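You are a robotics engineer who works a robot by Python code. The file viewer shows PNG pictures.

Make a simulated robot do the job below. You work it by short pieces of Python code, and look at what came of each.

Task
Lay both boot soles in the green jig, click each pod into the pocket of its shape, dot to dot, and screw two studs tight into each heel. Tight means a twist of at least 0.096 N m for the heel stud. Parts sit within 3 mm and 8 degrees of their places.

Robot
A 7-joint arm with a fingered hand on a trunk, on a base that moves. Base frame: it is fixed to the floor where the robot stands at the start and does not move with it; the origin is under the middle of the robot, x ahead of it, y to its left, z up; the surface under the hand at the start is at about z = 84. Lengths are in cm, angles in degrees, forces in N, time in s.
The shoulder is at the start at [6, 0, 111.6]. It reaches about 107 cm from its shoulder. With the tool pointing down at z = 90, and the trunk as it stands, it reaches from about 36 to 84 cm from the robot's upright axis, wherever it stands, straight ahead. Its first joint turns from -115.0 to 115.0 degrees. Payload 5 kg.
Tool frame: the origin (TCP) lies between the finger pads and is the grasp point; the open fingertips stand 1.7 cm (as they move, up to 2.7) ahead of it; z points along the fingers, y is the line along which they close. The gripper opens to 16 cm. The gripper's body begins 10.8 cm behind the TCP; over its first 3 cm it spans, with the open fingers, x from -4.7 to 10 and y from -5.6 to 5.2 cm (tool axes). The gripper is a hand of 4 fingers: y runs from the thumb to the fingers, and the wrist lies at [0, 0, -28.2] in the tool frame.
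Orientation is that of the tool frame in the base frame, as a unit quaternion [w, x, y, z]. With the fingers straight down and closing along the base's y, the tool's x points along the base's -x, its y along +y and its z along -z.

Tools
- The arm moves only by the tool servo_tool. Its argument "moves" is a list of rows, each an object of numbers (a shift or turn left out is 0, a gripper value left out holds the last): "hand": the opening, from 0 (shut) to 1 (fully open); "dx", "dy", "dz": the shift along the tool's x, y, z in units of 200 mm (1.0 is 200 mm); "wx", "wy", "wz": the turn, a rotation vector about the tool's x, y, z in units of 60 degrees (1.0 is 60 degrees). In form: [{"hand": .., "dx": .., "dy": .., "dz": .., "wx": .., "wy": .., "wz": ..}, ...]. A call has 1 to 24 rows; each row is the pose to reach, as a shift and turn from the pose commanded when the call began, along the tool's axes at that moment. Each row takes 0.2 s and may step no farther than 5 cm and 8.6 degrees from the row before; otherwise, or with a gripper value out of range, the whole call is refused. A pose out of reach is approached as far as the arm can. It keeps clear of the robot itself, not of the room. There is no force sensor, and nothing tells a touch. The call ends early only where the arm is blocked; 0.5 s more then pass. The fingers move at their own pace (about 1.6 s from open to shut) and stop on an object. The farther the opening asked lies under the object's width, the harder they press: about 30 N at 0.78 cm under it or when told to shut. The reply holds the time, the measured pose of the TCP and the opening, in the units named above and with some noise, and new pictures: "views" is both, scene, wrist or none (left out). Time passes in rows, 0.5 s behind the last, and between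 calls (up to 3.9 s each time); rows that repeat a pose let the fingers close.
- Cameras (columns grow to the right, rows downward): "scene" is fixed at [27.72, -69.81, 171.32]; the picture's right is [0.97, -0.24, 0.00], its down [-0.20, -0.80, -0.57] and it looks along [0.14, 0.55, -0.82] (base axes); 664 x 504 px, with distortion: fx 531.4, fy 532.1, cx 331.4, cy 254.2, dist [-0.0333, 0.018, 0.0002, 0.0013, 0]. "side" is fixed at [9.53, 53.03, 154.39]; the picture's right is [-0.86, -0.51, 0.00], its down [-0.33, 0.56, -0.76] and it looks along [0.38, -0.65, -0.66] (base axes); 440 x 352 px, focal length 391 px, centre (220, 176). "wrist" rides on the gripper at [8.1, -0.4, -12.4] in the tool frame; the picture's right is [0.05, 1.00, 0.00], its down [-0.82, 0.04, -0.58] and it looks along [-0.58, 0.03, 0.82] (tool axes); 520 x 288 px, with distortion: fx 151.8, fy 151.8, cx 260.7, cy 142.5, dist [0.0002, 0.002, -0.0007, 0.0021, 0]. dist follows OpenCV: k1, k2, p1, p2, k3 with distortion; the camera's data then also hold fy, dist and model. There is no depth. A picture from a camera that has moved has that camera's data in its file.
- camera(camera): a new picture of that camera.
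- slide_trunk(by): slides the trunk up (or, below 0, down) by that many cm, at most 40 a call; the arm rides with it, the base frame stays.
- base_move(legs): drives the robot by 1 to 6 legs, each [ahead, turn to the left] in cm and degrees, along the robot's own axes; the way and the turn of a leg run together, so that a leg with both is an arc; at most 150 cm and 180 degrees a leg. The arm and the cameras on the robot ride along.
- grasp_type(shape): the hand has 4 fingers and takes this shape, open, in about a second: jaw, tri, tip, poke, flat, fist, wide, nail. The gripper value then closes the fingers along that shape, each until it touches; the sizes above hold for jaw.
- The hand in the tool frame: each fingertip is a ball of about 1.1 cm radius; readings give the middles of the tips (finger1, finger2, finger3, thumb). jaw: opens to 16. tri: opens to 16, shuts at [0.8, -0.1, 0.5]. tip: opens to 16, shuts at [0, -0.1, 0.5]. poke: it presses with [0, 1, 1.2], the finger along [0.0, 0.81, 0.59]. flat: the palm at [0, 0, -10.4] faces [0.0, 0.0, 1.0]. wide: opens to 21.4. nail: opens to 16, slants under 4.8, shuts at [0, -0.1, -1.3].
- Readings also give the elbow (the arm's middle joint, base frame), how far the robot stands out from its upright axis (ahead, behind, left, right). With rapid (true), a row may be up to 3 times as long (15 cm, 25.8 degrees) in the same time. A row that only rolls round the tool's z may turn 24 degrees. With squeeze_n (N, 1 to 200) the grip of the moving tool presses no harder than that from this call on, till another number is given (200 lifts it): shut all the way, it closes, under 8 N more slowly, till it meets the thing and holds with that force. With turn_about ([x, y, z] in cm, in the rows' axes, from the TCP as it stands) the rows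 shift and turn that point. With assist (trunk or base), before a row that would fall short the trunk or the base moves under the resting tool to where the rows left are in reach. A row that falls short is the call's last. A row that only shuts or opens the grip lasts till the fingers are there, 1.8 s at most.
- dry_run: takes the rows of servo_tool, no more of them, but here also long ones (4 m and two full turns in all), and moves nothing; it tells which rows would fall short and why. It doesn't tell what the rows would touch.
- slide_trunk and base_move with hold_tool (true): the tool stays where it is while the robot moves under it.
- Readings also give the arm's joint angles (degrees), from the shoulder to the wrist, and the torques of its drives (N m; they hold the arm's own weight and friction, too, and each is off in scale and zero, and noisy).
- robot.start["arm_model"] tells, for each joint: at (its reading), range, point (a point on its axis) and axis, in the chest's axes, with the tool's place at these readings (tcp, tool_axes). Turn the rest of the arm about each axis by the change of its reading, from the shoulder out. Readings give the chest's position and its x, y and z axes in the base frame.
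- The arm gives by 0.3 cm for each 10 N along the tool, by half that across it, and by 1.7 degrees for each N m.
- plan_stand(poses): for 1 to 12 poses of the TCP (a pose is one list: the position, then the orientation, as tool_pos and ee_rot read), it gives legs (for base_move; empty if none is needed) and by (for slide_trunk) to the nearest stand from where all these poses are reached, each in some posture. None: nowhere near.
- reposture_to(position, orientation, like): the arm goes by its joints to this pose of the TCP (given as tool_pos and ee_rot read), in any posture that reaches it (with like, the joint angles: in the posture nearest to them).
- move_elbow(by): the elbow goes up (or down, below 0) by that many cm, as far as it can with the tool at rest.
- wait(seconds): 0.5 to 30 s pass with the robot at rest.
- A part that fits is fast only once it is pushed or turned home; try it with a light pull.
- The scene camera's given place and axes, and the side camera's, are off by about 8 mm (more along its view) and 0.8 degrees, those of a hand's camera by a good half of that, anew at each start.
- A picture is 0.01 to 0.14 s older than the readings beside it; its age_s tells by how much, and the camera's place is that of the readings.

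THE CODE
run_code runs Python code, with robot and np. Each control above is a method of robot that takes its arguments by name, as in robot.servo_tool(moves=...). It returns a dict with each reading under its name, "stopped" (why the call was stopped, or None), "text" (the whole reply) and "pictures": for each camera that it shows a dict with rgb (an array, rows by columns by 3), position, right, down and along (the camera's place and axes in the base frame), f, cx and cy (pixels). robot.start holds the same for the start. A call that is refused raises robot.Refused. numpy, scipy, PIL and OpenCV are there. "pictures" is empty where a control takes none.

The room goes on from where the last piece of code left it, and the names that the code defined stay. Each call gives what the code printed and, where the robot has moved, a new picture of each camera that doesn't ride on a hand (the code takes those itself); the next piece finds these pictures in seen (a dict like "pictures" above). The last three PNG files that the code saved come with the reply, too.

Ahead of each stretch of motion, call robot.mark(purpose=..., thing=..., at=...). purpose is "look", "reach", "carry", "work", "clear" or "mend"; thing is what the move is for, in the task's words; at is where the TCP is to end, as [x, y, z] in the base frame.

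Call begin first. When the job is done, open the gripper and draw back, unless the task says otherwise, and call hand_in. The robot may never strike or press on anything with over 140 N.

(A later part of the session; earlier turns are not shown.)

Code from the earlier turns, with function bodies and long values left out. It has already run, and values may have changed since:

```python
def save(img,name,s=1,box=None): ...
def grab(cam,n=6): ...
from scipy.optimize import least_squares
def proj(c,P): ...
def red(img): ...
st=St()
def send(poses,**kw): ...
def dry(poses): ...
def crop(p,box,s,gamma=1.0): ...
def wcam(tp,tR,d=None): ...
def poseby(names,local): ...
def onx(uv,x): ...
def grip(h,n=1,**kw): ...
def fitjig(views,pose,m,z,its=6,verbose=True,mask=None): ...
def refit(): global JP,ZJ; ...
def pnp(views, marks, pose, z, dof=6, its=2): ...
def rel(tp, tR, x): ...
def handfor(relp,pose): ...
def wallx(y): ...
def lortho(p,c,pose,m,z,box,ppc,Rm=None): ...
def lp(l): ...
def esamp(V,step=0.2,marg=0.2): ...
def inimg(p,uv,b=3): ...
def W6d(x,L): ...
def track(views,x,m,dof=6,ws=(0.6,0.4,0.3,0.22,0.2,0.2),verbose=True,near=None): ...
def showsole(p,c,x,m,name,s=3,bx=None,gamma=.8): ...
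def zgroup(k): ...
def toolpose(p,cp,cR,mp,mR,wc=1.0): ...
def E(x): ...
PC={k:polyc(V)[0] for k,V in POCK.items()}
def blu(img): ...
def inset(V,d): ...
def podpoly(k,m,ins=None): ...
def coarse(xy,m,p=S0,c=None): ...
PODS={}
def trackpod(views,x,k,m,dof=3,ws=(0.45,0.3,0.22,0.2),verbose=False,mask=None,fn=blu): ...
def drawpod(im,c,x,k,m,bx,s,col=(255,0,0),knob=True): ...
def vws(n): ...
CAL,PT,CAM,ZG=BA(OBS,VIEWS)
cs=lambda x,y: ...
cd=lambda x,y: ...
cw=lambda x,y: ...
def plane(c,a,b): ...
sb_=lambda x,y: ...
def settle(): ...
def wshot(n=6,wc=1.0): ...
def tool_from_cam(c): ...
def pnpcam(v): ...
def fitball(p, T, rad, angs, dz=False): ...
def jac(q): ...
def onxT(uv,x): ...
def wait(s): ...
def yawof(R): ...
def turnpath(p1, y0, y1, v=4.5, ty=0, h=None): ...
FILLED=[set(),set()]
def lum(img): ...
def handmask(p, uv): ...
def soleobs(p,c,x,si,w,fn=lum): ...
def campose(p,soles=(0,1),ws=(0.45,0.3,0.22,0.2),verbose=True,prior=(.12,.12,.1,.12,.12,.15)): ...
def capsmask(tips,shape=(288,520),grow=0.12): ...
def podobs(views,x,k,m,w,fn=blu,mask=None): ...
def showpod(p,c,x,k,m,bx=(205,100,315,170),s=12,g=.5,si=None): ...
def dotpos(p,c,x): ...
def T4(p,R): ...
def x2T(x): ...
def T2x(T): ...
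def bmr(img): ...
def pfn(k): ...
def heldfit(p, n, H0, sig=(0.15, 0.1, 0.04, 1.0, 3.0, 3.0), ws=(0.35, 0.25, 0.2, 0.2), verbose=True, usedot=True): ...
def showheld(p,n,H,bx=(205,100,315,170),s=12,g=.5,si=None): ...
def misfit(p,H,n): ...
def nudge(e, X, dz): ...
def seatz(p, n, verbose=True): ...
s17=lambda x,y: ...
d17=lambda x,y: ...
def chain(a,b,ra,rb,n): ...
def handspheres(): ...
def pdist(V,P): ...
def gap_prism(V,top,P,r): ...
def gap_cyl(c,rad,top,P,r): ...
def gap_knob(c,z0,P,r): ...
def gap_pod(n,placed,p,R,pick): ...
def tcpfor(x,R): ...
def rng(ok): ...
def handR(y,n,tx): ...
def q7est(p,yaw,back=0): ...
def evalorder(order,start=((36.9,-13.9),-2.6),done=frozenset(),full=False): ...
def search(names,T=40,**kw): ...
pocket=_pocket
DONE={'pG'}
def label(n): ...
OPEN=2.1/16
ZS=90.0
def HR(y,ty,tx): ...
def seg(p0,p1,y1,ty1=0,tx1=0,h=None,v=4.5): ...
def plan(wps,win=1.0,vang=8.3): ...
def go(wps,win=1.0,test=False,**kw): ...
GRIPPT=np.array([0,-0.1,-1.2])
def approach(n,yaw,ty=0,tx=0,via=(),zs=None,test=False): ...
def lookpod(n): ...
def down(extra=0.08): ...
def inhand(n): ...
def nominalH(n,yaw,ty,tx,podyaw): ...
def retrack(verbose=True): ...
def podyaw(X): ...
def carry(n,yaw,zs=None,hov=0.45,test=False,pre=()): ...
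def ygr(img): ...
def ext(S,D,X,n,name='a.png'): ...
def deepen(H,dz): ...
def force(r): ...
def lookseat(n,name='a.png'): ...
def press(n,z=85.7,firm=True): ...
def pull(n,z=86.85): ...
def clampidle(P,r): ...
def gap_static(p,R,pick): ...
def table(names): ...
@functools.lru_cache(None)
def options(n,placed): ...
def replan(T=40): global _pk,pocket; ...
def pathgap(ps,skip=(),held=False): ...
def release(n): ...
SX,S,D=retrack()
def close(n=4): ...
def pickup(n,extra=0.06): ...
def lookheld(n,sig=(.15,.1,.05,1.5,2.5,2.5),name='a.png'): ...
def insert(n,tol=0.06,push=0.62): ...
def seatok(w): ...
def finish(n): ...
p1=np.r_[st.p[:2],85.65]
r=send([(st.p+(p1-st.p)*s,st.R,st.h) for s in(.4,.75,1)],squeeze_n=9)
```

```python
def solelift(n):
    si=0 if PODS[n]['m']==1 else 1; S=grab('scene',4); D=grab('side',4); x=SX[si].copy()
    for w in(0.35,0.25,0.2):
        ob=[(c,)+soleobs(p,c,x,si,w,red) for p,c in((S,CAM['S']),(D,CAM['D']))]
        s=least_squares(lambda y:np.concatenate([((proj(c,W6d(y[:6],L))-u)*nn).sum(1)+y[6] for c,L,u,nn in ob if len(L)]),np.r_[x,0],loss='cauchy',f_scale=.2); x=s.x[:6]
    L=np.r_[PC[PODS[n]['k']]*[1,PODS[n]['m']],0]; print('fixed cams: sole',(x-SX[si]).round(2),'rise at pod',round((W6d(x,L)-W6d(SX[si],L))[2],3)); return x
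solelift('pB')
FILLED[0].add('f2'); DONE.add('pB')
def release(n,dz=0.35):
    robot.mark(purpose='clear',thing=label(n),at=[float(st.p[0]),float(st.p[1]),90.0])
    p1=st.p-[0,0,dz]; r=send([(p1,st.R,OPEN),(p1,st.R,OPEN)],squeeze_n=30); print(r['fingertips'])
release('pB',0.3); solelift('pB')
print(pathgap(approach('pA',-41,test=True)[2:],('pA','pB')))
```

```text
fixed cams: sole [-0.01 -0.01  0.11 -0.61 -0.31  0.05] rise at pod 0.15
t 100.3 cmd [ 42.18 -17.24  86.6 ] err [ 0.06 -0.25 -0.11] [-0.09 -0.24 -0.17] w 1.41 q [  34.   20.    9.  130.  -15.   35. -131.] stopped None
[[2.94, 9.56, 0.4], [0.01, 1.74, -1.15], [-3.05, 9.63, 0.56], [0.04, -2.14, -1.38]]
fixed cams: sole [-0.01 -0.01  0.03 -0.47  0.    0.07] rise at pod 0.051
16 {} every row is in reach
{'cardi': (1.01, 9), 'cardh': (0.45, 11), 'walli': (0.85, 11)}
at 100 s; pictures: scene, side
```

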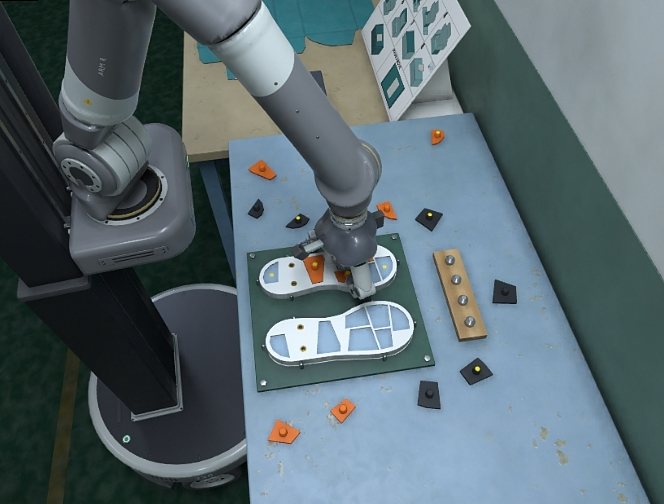

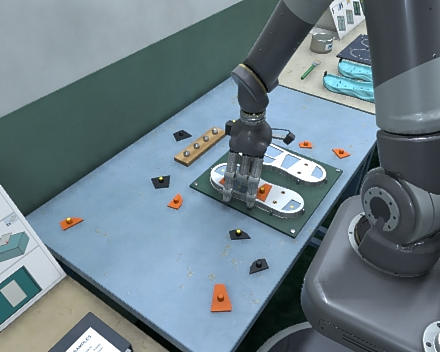

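```python
def approach(n,yaw,ty=0,tx=0,via=None,zs=None,test=False):
    d=PODS[n]; R=HR(yaw,ty,tx); hv=d['x'][:3]+[0,0,1.62+2.2]-R@GRIPPT; zs=zs or ZS
    p0=np.r_[st.p[:2],max(zs,st.p[2])]; p1=np.r_[hv[:2],zs] if via is None else np.array(via,float)
    wp=[(st.p+[0,0,1.2],None,None,1.0),(p0,None,None,2.2)]+seg(p0,p1,yaw,ty,tx)+[(hv,None,None,1.8)]
    if test: return go(wp,test=True)
    robot.mark(purpose='reach',thing=label(n),at=[float(a) for a in hv-[0,0,2.2]])
    r=go(wp); st.yaw,st.ty,st.tx=yaw,ty,tx; st.n=n
    global SX
    SX,S,D=retrack(); return lookpod(n)
for y in(-41,-37,-33): print(y,pathgap(approach('pA',y,via=(71.5,12.5,87.6),test=True)[3:],('pA','pB')))
w=approach('pA',-37,via=(71.5,12.5,87.6))
```

```text
16 {} every row is in reach
-41 {'walli': (0.85, 12), 'cardh': (1.08, 12)}
16 {} every row is in reach
-37 {'cardh': (0.93, 12), 'walli': (1.52, 12)}
16 {} every row is in reach
-33 {'cardh': (0.61, 12)}
t 104.0 cmd [72.75 16.75 86.53] err [-0.04  0.05 -0.11] [-0.11  0.04 -0.2 ] w 2.16 q [-14.  53.   1.  68. -20.  69. -57.] stopped None
sole 0 [ 39.594 -14.857  -4.677] moved [-0.01 -0.01  0.1 ] vs jig [-0.18 -0.08  0.2 ] n 750 0.12
sole 1 [ 38.594 -28.399  -4.858] moved [ 0. -0.  0.] vs jig [ 0.08  0.12 -0.07] n 1011 0.15
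pod [ 72.766  16.86   83.906   0.      0.    335.406] mad 0.12 81
was [ 72.69   16.666 335.129]
to grip [ 0.051  0.152 -2.093] tips [[2.95, 12.44, -1.5], [0.04, 2.07, -1.19], [-3.03, 12.53, -1.51], [-0.05, -2.37, -1.39]]
at 104 s; pictures: scene, side, a.png
```

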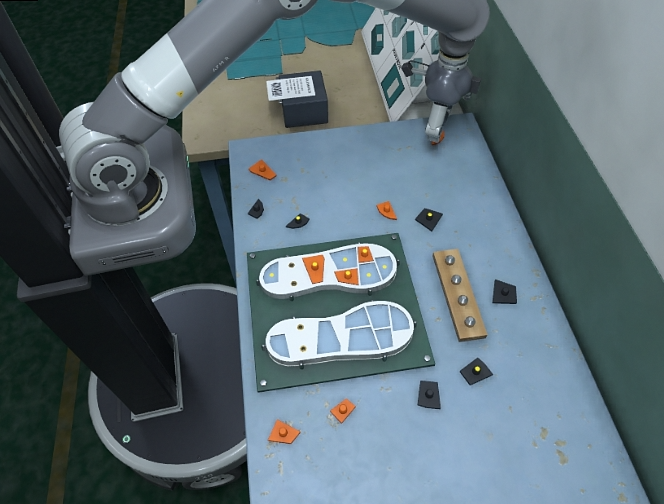

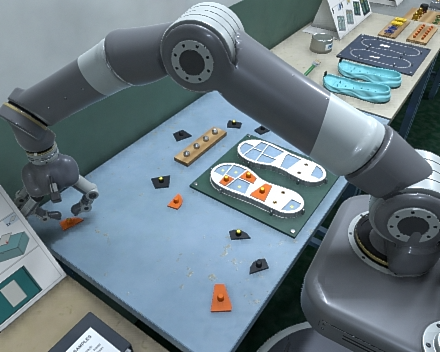

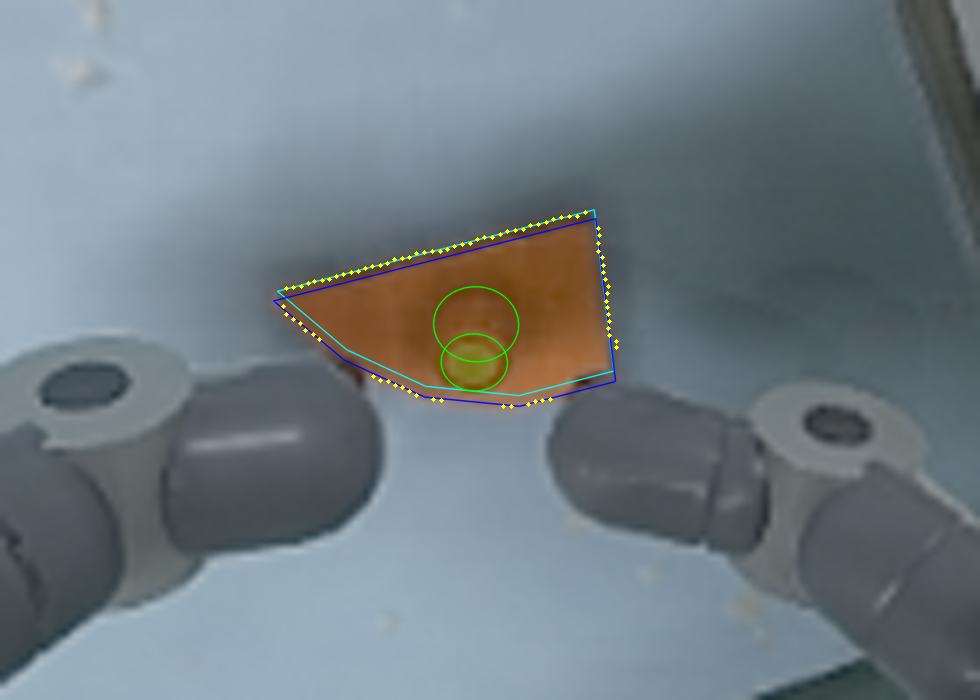

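```python
def carry(n,yaw,zs=None,hov=0.45,test=False,pre=()):
    pk=pocket(n); R=HR(yaw,st.ty,st.tx); yaw=yaw+(pk[5]-podyaw(R@st.H[:3,:3])+180)%360-180; R=HR(yaw,st.ty,st.tx)
    hv=pk[:3]+[0,0,0.37+hov+0.05]-R@st.H[:3,3]; zs=zs or 90.2
    wp=[(st.p+[0,0,1.0],None,None,0.8)]+list(pre); p0=np.r_[wp[-1][0][:2],zs] if not pre else wp[-1][0]
    wp=wp+([] if pre else [(p0,None,None,2.6)])+seg(p0,np.r_[hv[:2],zs],yaw,st.ty,st.tx)+[(hv+[0,0,1.2],None,None,2.0),(hv,None,None,0.9)]
    if test: return go(wp,test=True)
    robot.mark(purpose='carry',thing=label(n),at=[float(a) for a in hv-[0,0,0.37+hov]])
    r=go(wp); st.yaw=yaw; print('yaw',round(yaw,1),r['fingertips'],r['joint torques']); st.tq0=np.array(r['joint torques'])
    return lookheld(n)
pickup('pA')
pre=[(np.array([71.3,13,86.6]),None,None,2.5),(np.array([67,7,90.2]),None,None,4)]
print(pathgap(carry('pA',-17,pre=pre,test=True),('pA',)))
w=carry('pA',-17,pre=pre)
```

```text
t 105.2 cmd [72.8  16.9  84.37] err [ 0.12 -0.09 -0.08] [0.14 0.07 0.06] w 2.15 q [-14.  55.   1.  68. -19.  67. -56.] stopped None
[0.53, -30.72, -0.15, -11.38, -0.02, -0.06, 0.07]
F 1.3
t 106.3 cmd [72.8  16.9  84.37] err [ 0.12 -0.12 -0.12] [0.04 0.11 0.06] w 0.98 q [-14.  55.   1.  68. -19.  67. -56.] stopped None
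[[2.99, 12.05, -1.18], [0.02, 1.3, -1.32], [-3.0, 12.1, -1.23], [-0.07, -1.92, -1.5]] [0.02, -30.83, -0.3, -11.04, 0.05, -0.14, 0.15]
held dev [-0.02 -0.12  0.01  0.57  0.71  1.03 -0.04] at [ 0.001 -0.231  0.408] mad 0.09 47 sd [0.04 0.01 0.05 1.1  1.88 0.68]
15 {} every row is in reach
{'cardh': (1.13, 0), 'walli': (1.49, 0), 'jigh': (1.08, 14)}
t 109.7 cmd [ 49.76 -16.47  87.27] err [-0.04  0.02  0.05] [-0.1   0.13 -0.16] w 0.77 q [  23.   26.    3.  118.  -13.   42. -104.] stopped None
yaw -16.1 [[3.06, 10.01, 0.03], [-0.06, 1.29, -1.18], [-3.02, 9.96, 0.04], [-0.02, -1.77, -1.32]] [-0.41, -20.78, -0.13, -8.92, -0.01, 0.01, 0.16]
cam [-0.025 -0.081 -0.05  -0.014  0.014 -0.101 -0.037] n 152 mad 0.16 tcp [ 49.584 -16.506  87.317] -cmd [-0.18 -0.04  0.05]
held dev [-0.02 -0.06 -0.    0.32  0.47 -0.19 -0.01] at [-0.008 -0.164  0.4  ] mad 0.05 37 sd [0.04 0.01 0.05 1.1  1.87 0.73]
to go [ 0.154 -0.022 -0.923 -1.273] tilt [0.7 0.2]
at 110 s; pictures: scene, side, c.png, a.png
```

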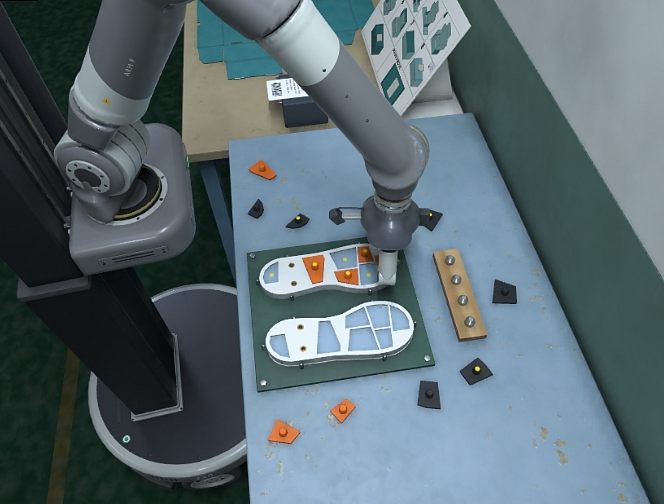

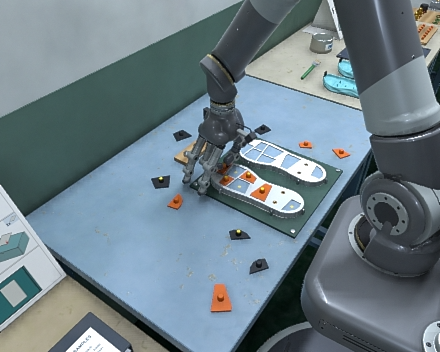

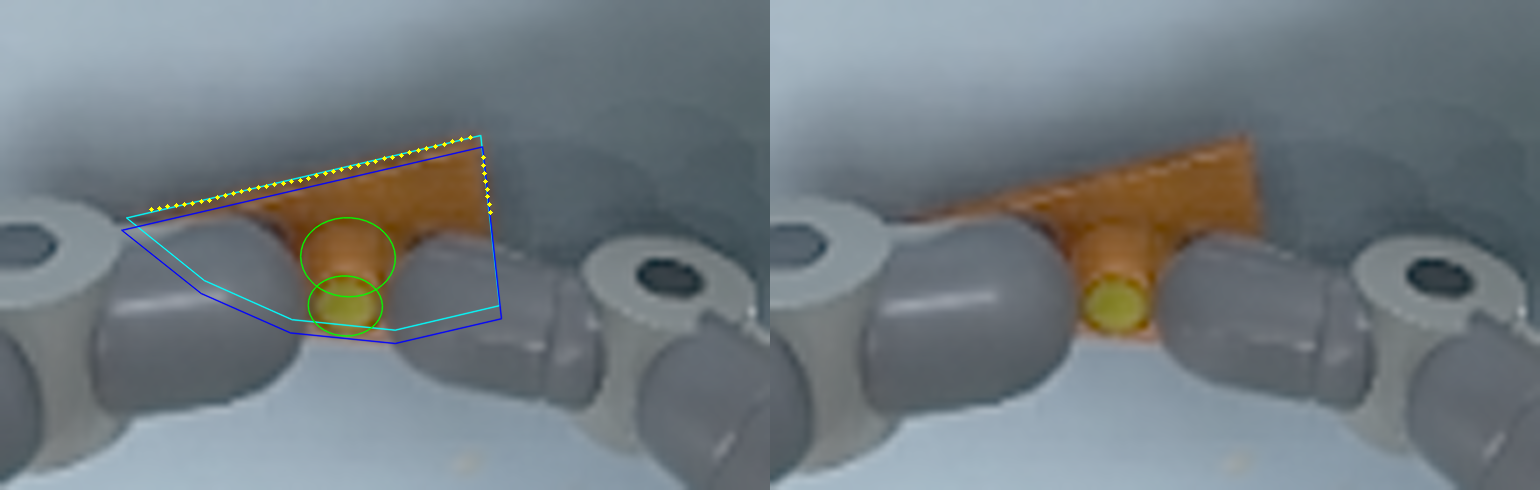

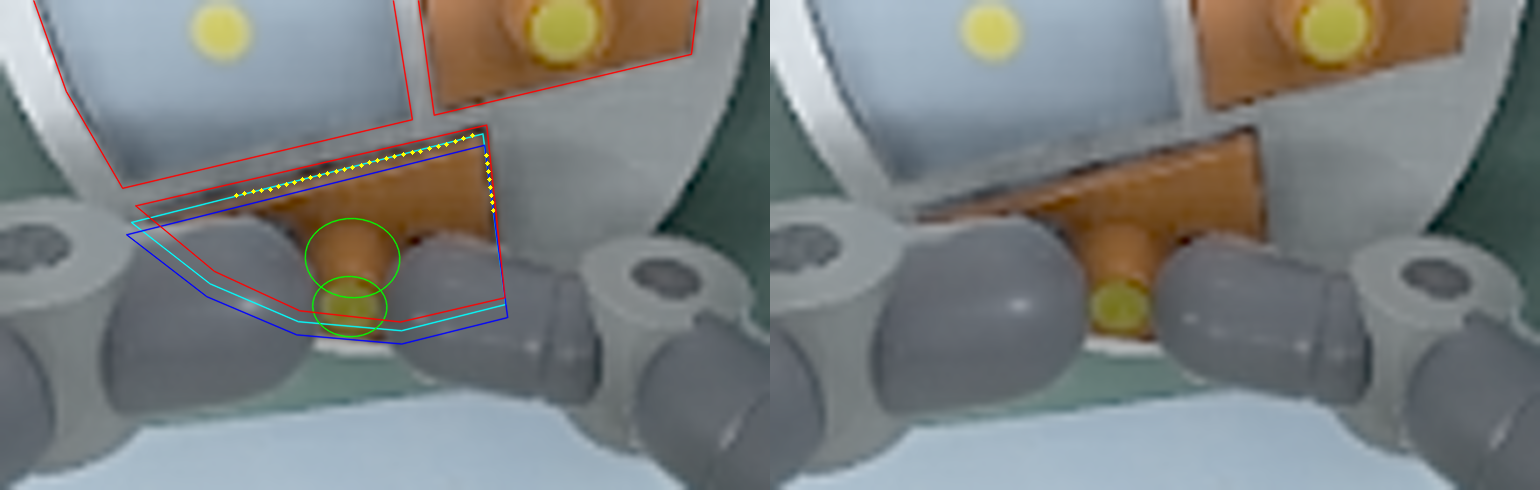

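```python
insert('pA',push=0.85); w=lookseat('pA'); print(seatok(w), st.r['tool_pos'])
```

```text
t 111.1 cmd [ 49.92 -16.49  85.5 ] err [0.04 0.02 0.81] [-0.24 -0.08  0.19] w 1.18 q [  23.   27.    2.  118.  -13.   40. -102.] stopped None
F 19.4 [[3.06, 10.01, 0.03], [0.01, 1.28, -1.41], [-3.02, 9.96, 0.04], [-0.02, -1.83, -1.59]] zoff -0.07
cam [-0.067 -0.096 -0.162 -0.088  0.029  0.014 -0.046] n 158 mad 0.16 tcp [ 49.749 -16.541  86.305] -cmd [-0.17 -0.05  0.81]
seat {'dot': np.float64(0.135), 'side': 0.009}
tcp z pressed 86.305
True [49.96, -16.47, 86.31]
at 111 s; pictures: scene, side, a.png
```

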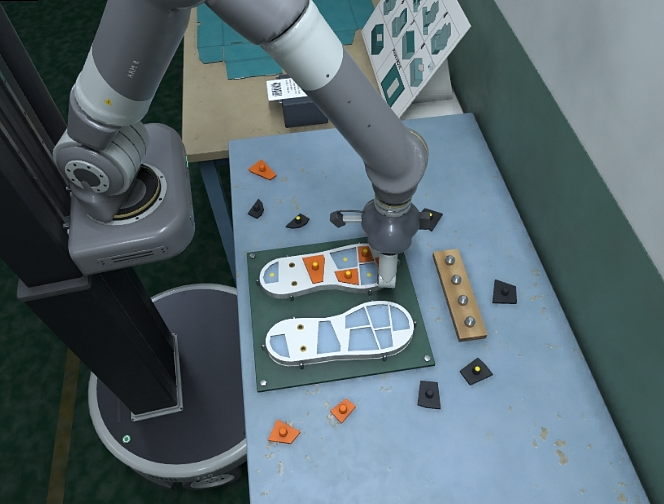

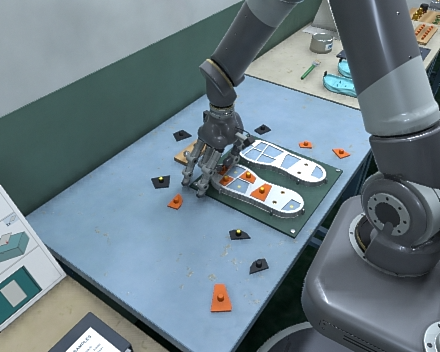

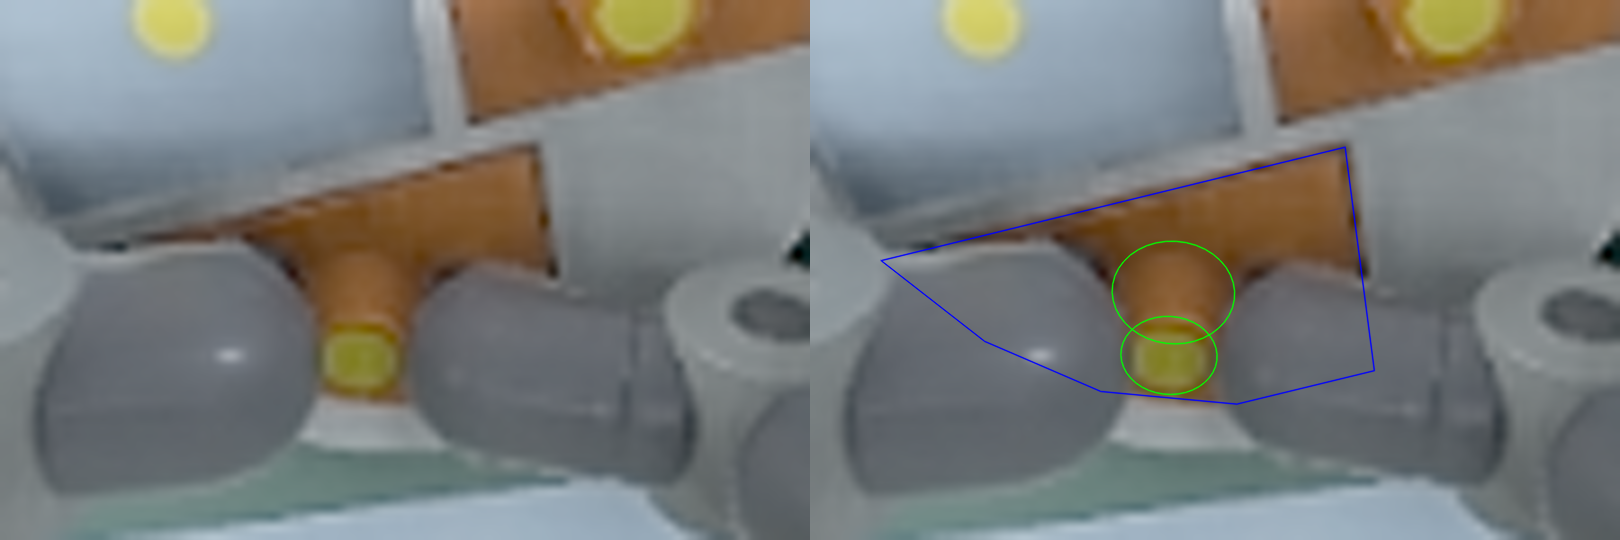

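```python
pull('pA',86.78); solelift('pA')
```

```text
t 112.0 cmd [ 49.92 -16.49  86.71] err [-0.02  0.13 -0.08] [0.03 0.23 0.19] w 0.86 q [  23.   27.    3.  118.  -13.   42. -102.] stopped None
F -0.6 [[3.06, 10.01, 0.03], [-0.05, 1.35, -1.21], [-3.02, 9.96, 0.04], [0.0, -1.83, -1.36]]
cam [-0.179 -0.164 -0.044  0.005 -0.083  0.394 -0.039] n 157 mad 0.14 tcp [ 49.724 -16.538  86.561] -cmd [-0.2  -0.05 -0.15]
seat {'dot': np.float64(0.166), 'side': 0.016}
sole lifted at the pod by about 0.06
fixed cams: sole [ 0.09  0.07  0.06 -0.39 -0.13  0.35] rise at pod 0.091
at 112 s; pictures: scene, side, b.png
```

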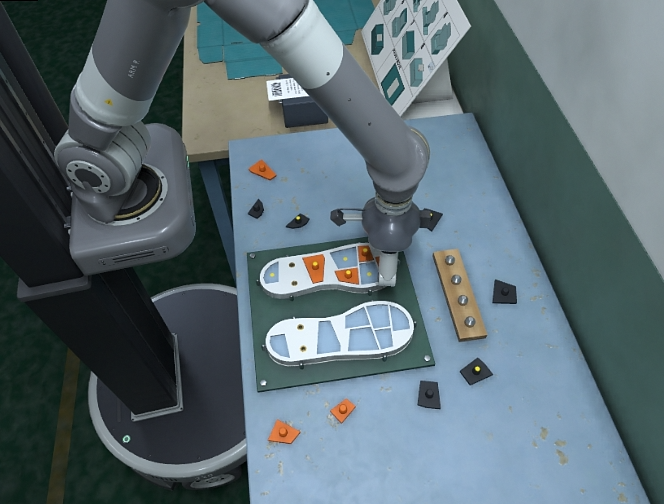

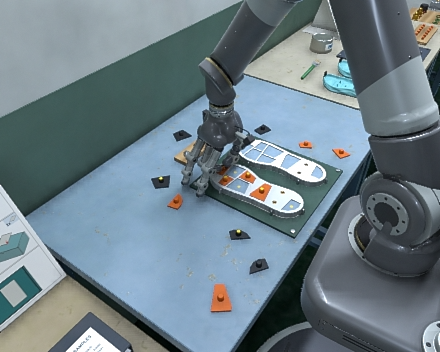

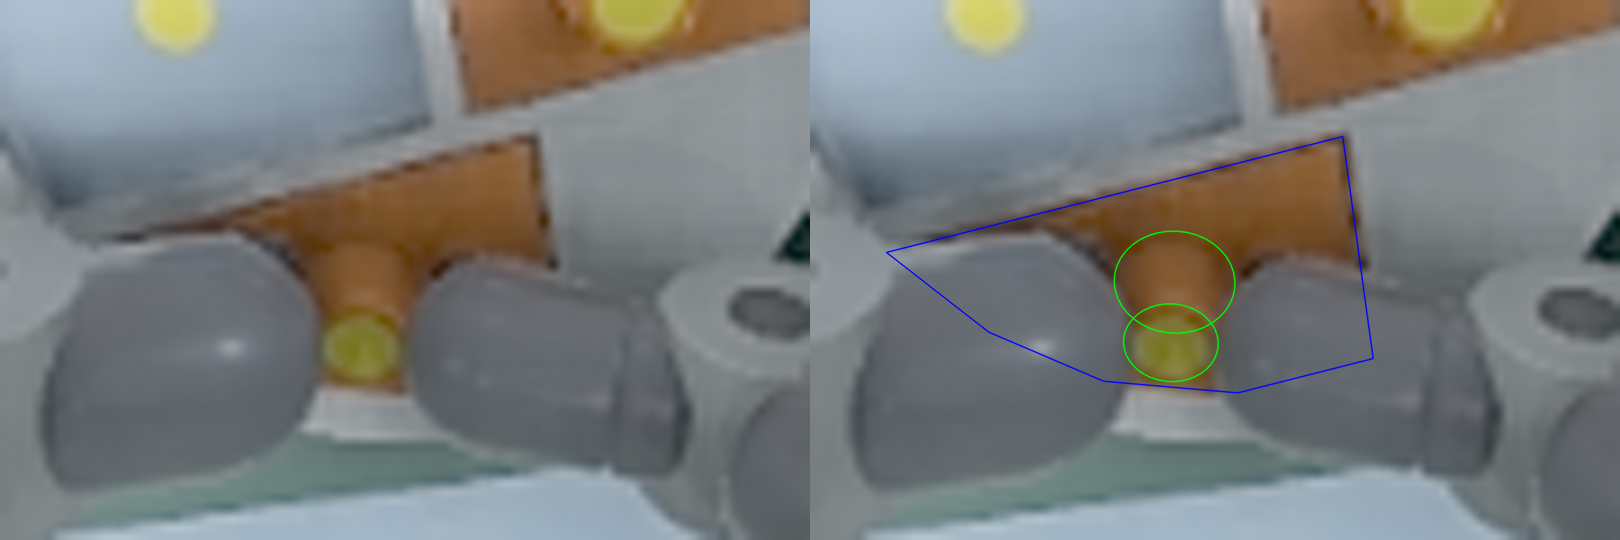

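```python
def pull2(n,dz=0.2):
    si=0 if PODS[n]['m']==1 else 1
    r=send([(st.p+[0,0,dz],st.R,st.h)]); print('F',round(force(r),1),r['fingertips'])
    w=wshot(8); w['hm']=capsmask(r['fingertips']); tp0=w['tp'].copy(); campose(w,(si,),prior=(.6,.6,.6,2,2,1)); seatz(w,n); print('sole lifted at the pod by about',round(tp0[2]-w['tp'][2],2))
    bx=(215,105,305,165); im=crop(w,bx,9,.5); im2=im.copy(); drawpod(im2,w['c'],pocket(n)+[0,0,.05,0,0,0],PODS[n]['k'],PODS[n]['m'],bx,9,(0,0,255)); save(np.hstack([im,im2]),'b.png'); st.w=w
pull2('pA',0.2); solelift('pA')
```

```text
t 112.6 cmd [ 49.92 -16.49  86.91] err [ 0.08 -0.03 -0.08] [0.03 0.23 0.19] w 0.86 q [  23.   26.    3.  118.  -13.   42. -102.] stopped None
F -1.4 [[3.06, 10.01, 0.03], [-0.05, 1.35, -1.21], [-3.02, 9.96, 0.04], [0.0, -1.83, -1.36]]
cam [-0.021 -0.284  0.203  0.471 -0.03   0.374 -0.036] n 156 mad 0.13 tcp [ 49.711 -16.541  86.577] -cmd [-0.21 -0.05 -0.33]
seat {'dot': np.float64(0.161), 'side': 0.014}
sole lifted at the pod by about 0.4
fixed cams: sole [ 0.1   0.07  0.19 -0.42 -0.7   0.38] rise at pod 0.32
at 113 s; pictures: scene, side, b.png
```

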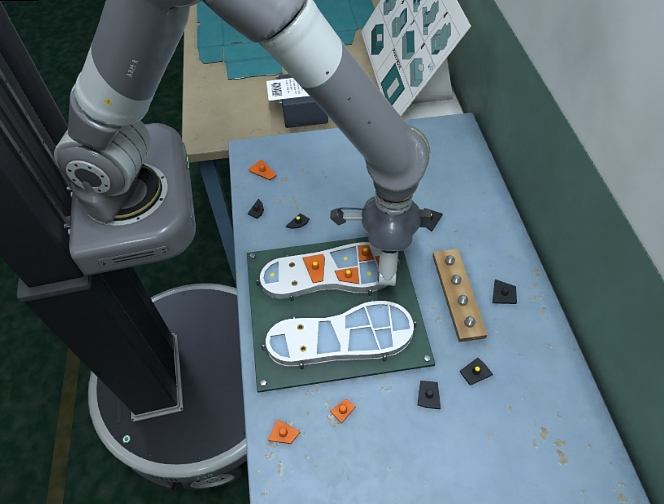

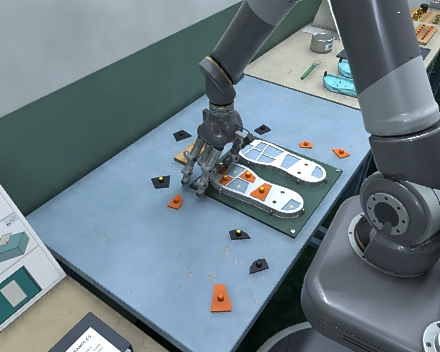

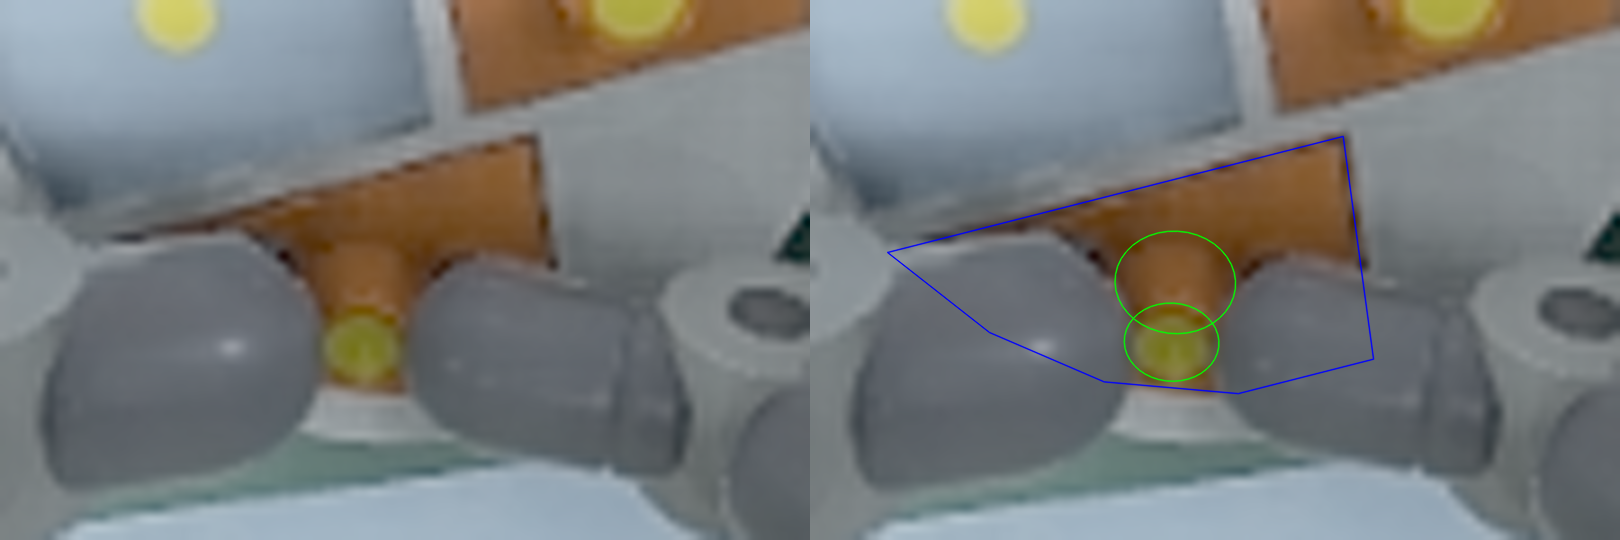

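```python
FILLED[0].add('toe'); DONE.add('pA')
print({n:(PODS[n]['k'],PODS[n].get('col'),PODS[n]['x'].round(2)) for n in PODS if n not in DONE})
print(PODS['qf'].keys())
ps=approach('qf',-95,test=True); print(len(ps), pathgap(ps,skip=('qf','pA')))
```

```text
{'pD': ('f1', None, array([ 62.64,  -6.18,  83.91,   0.  ,   0.  , 218.48])), 'pE': ('heel', None, array([ 36.03,  -0.39,  83.91,   0.  ,   0.  , 131.02])), 'pF': ('f4', None, array([ 59.22, -40.1 ,  83.91,   0.  ,   0.  , 106.24])), 'qa': ('mid', None, array([ 31.1 ,  16.05,  83.91,   0.  ,   0.  , 214.47])), 'qb': ('heel', None, array([ 28.11,   5.05,  83.91,   0.  ,   0.  , 135.65])), 'qc': ('toe', None, array([ 54.72,  -1.89,  83.91,   0.  ,   0.  , 187.49])), 'qd': ('f1', None, array([ 70.41, -26.7 ,  83.91,   0.  ,   0.  , 248.15])), 'qe': ('f4', None, array([ 50.04, -42.07,  83.91,   0.  ,   0.  , 160.4 ])), 'qf': ('f3', None, array([ 35.37, -41.14,  83.91,   0.  ,   0.  , 119.21])), 'qg': ('f2', None, array([ 25.01, -42.52,  83.91,   0.  ,   0.  , 138.88]))}
dict_keys(['k', 'm', 'x'])
15 {} every row is in reach
15 {'jigh': (1.16, 0)}
at 113 s; pictures: scene, side
```

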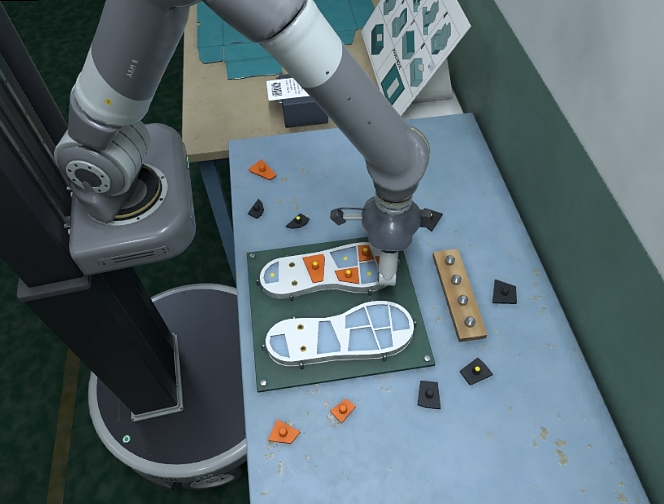

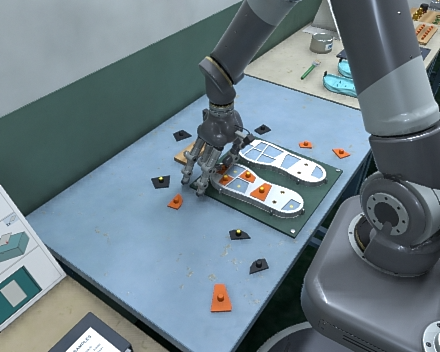

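```python
release('pA',0.48); w=approach('qf',-95)
```

```text
t 113.4 cmd [ 49.92 -16.49  86.43] err [ 0.08 -0.02 -0.03] [-0.08  0.24  0.19] w 1.57 q [  23.   27.    3.  118.  -13.   41. -102.] stopped None
[[3.03, 10.09, 0.05], [0.02, 1.74, -1.3], [-2.91, 10.12, 0.12], [0.02, -2.04, -1.56]]
t 116.8 cmd [ 35.47 -41.15  86.53] err [ 0.2  -0.14  0.04] [0.   0.   0.38] w 2.26 q [ 39.  32. -18. 111.   3.  46. -74.] stopped None
sole 0 [ 39.772 -14.801  -4.381] moved [0.18 0.06 0.3 ] vs jig [-0.   -0.02  0.5 ] n 557 0.13
sole 1 [ 38.607 -28.433  -4.864] moved [ 0.01 -0.03 -0.01] vs jig [ 0.09  0.08 -0.08] n 763 0.13
code51:9: RuntimeWarning: invalid value encountered in cast
  return ~M[np.clip(uv[...,1].round().astype(int),0,M.shape[0]-1),np.clip(uv[...,0].round().astype(int),0,M.shape[1]-1)]
cam [-0.026 -0.089 -0.058  0.027 -0.042  0.088 -0.089] n 130 mad 0.27 tcp [ 35.49  -41.125  86.548] -cmd [0.02 0.02 0.02]
pod [ 35.333 -41.154  83.906   0.      0.    119.268] mad 0.1 84
was [ 35.366 -41.139 119.211]
to grip [-0.056 -0.036 -2.222] tips [[3.02, 12.18, -1.16], [-0.01, 2.09, -1.2], [-3.03, 12.4, -1.5], [0.02, -2.46, -1.42]]
at 117 s; pictures: scene, side, a.png
```

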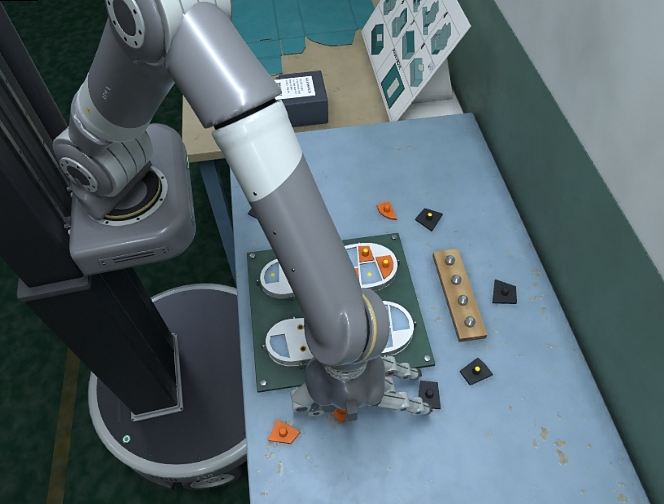

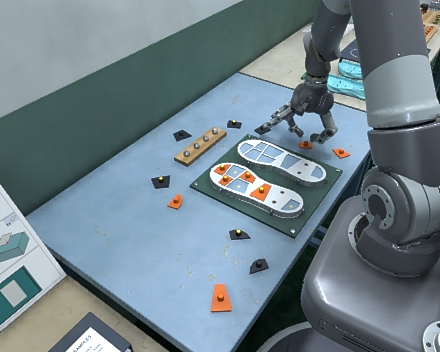

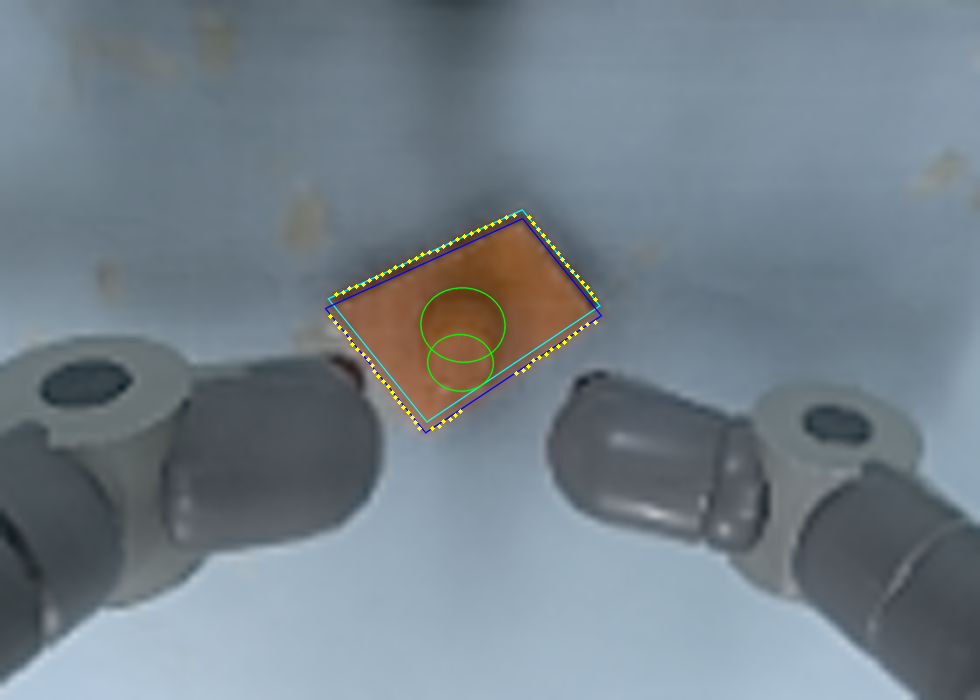

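```python
p=st.p+st.dv-[0,0,.06]
print(gap_static(p,st.R,False) if True else '', {o:round(gap_pod(o,False,p,st.R,False),2) for o in ['qe','qg']})
for t in [(3,12.4,0),(-3,12.4,0),(3,10,0),(-3,10,0)]: print((p+st.R@np.array(t)).round(1))
S=grab('scene',4); save(crop(S,(370,340,470,440),8,.7),'a.png')
```

```text
{'wallh': np.float64(35.45511131550938), 'cardh': np.float64(65.76088970369617), 'blockh': np.float64(15.482997472774596), 'platei': np.float64(1.7716317217957922), 'walli': np.float64(30.255424789976644), 'cardi': np.float64(66.7003277631684), 'blocki': np.float64(10.233460634594758), 'jigi': np.float64(2.877328910625832)} {'qe': np.float64(0.6), 'qg': np.float64(3.52)}
[ 48.  -39.3  84.2]
[ 47.5 -45.3  84.2]
[ 45.6 -39.1  84.2]
[ 45.1 -45.   84.2]
at 117 s; pictures: a.png
```

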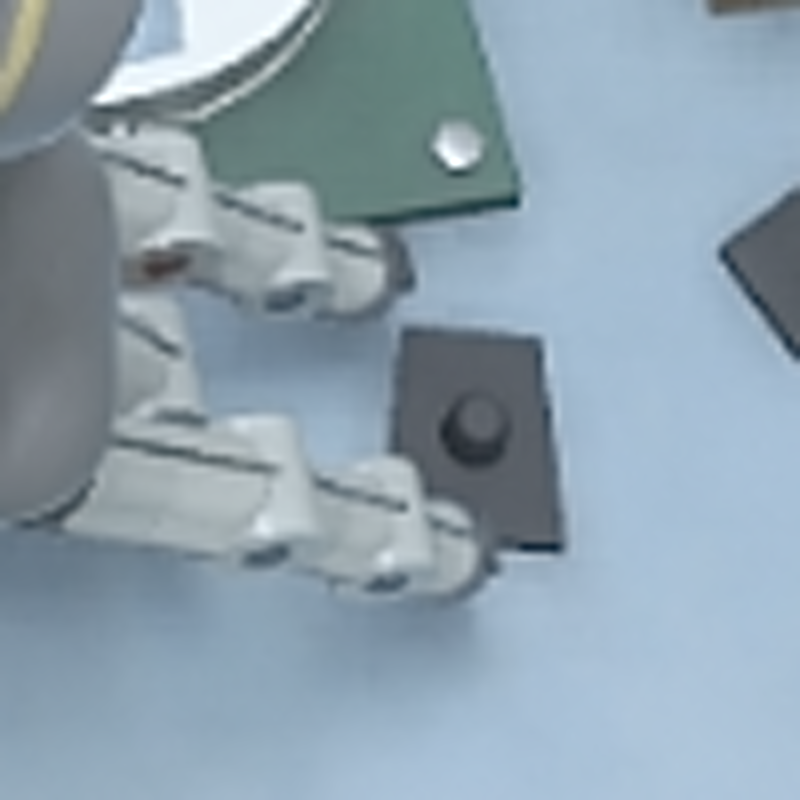

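```python
pickup('qf'); ps=carry('qf',-219,test=True); print(pathgap(ps,skip=('qf',)))
```

```text
t 117.9 cmd [ 35.41 -41.18  84.24] err [ 0.08 -0.11  0.09] [-0.08 -0.08  0.38] w 2.27 q [ 40.  34. -17. 111.   5.  43. -74.] stopped None
[0.68, -21.79, -2.37, -7.41, 0.09, -0.11, 0.06]
F 2.8
t 119.0 cmd [ 35.41 -41.18  84.24] err [ 0.11 -0.13  0.06] [-0.08 -0.08  0.38] w 1.05 q [ 40.  34. -17. 111.   5.  43. -74.] stopped None
[[3.06, 11.99, -1.1], [-0.04, 1.42, -1.16], [-2.98, 12.43, -1.44], [-0.08, -2.01, -1.42]] [0.49, -21.33, -2.42, -7.81, 0.08, 0.03, 0.12]
held dev [-0.08  0.01 -0.   -1.05  0.86 -0.3  -0.  ] at [-0.055 -0.064  0.399] mad 0.03 39 sd [0.04 0.02 0.05 1.19 1.33 0.53]
22 {} every row is in reach
{'platei': (1.9, 0), 'qe': (0.88, 0), 'jigh': (1.07, 21)}
at 119 s; pictures: scene, side, c.png
```

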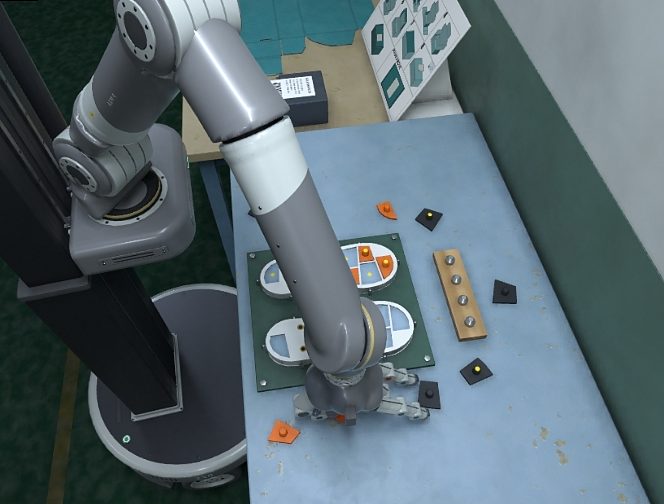

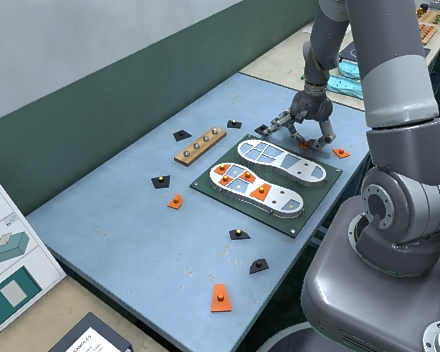

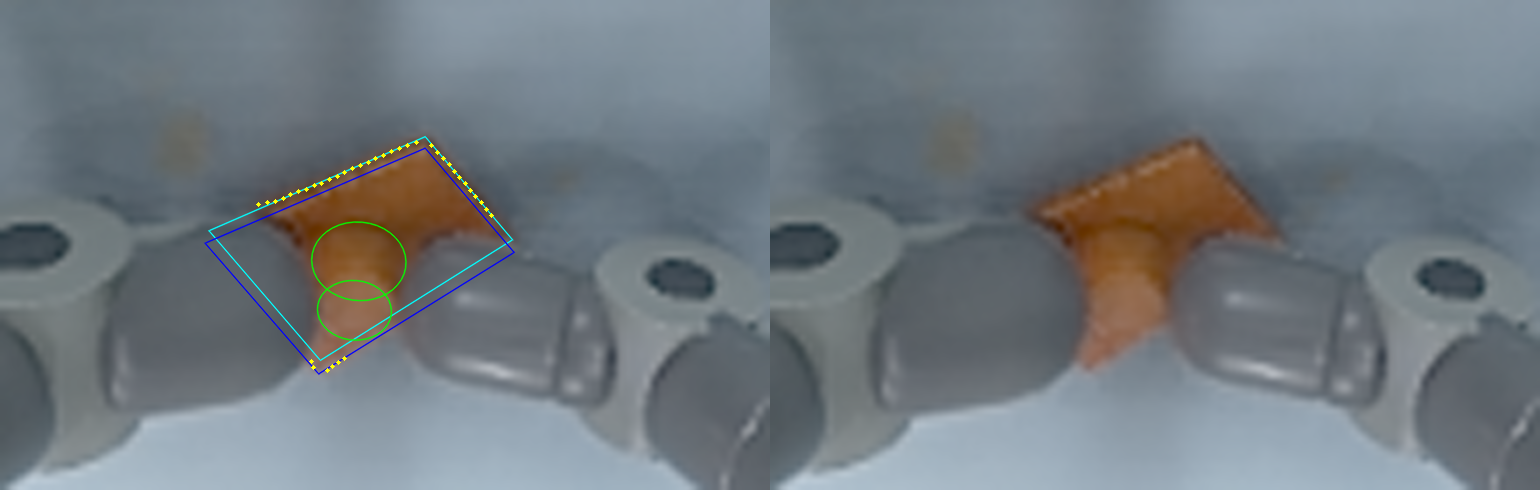

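```python
w=carry('qf',-219)
```

```text
t 123.8 cmd [ 45.36 -31.29  87.25] err [ 0.03 -0.1  -0.23] [0.04 0.11 0.17] w 0.83 q [  1.  39. -47. 111.  25.  55.  45.] stopped None
yaw -219.4 [[3.0, 10.96, -0.21], [0.05, 1.24, -1.15], [-3.03, 9.96, 0.25], [0.03, -1.78, -1.42]] [-0.05, -21.18, -7.37, -8.08, 0.05, -0.16, 0.05]
cam [ 0.006 -0.179 -0.007  0.049  0.039  0.043 -0.016] n 260 mad 0.13 tcp [ 45.451 -31.338  87.143] -cmd [ 0.09 -0.05 -0.11]
held dev [ 0.   -0.05 -0.01 -0.24 -1.42 -0.54  0.1 ] at [-0.037 -0.14   0.391] mad 0.12 34 sd [0.04 0.03 0.05 1.39 1.59 0.83]
to go [-0.151  0.005 -0.771 -0.393] tilt [ 1.3 -0.7]
at 124 s; pictures: scene, side, a.png
```

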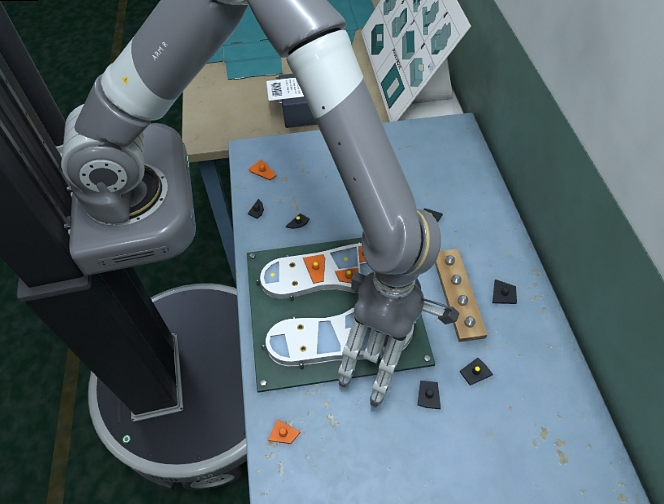

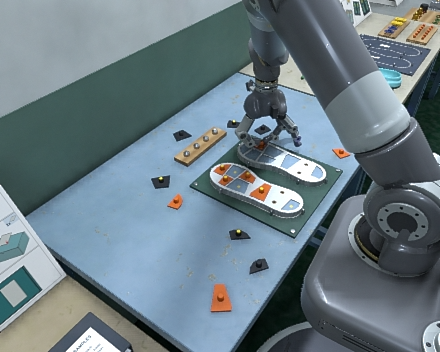

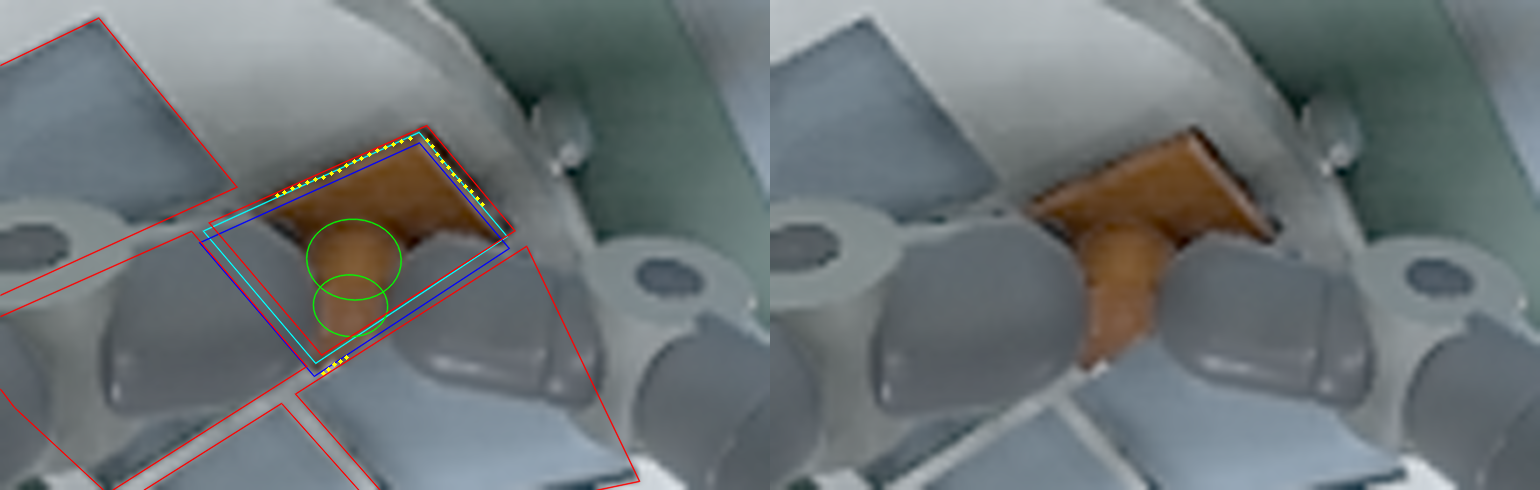

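```python
insert('qf',push=0.85); w=lookseat('qf')
```

```text
t 125.2 cmd [ 45.21 -31.28  85.63] err [-0.02 -0.17  0.73] [-0.08 -0.22 -0.06] w 1.14 q [  1.  40. -47. 112.  26.  54.  44.] stopped None
F 17.0 [[3.0, 10.96, -0.21], [-0.08, 1.33, -1.37], [-3.03, 9.96, 0.25], [0.04, -1.74, -1.58]] zoff 0.06
cam [-0.008  0.057 -0.118  0.221  0.041  0.049 -0.018] n 254 mad 0.12 tcp [ 45.306 -31.376  86.384] -cmd [ 0.1  -0.1   0.76]
seat {}
at 125 s; pictures: scene, side, a.png
```

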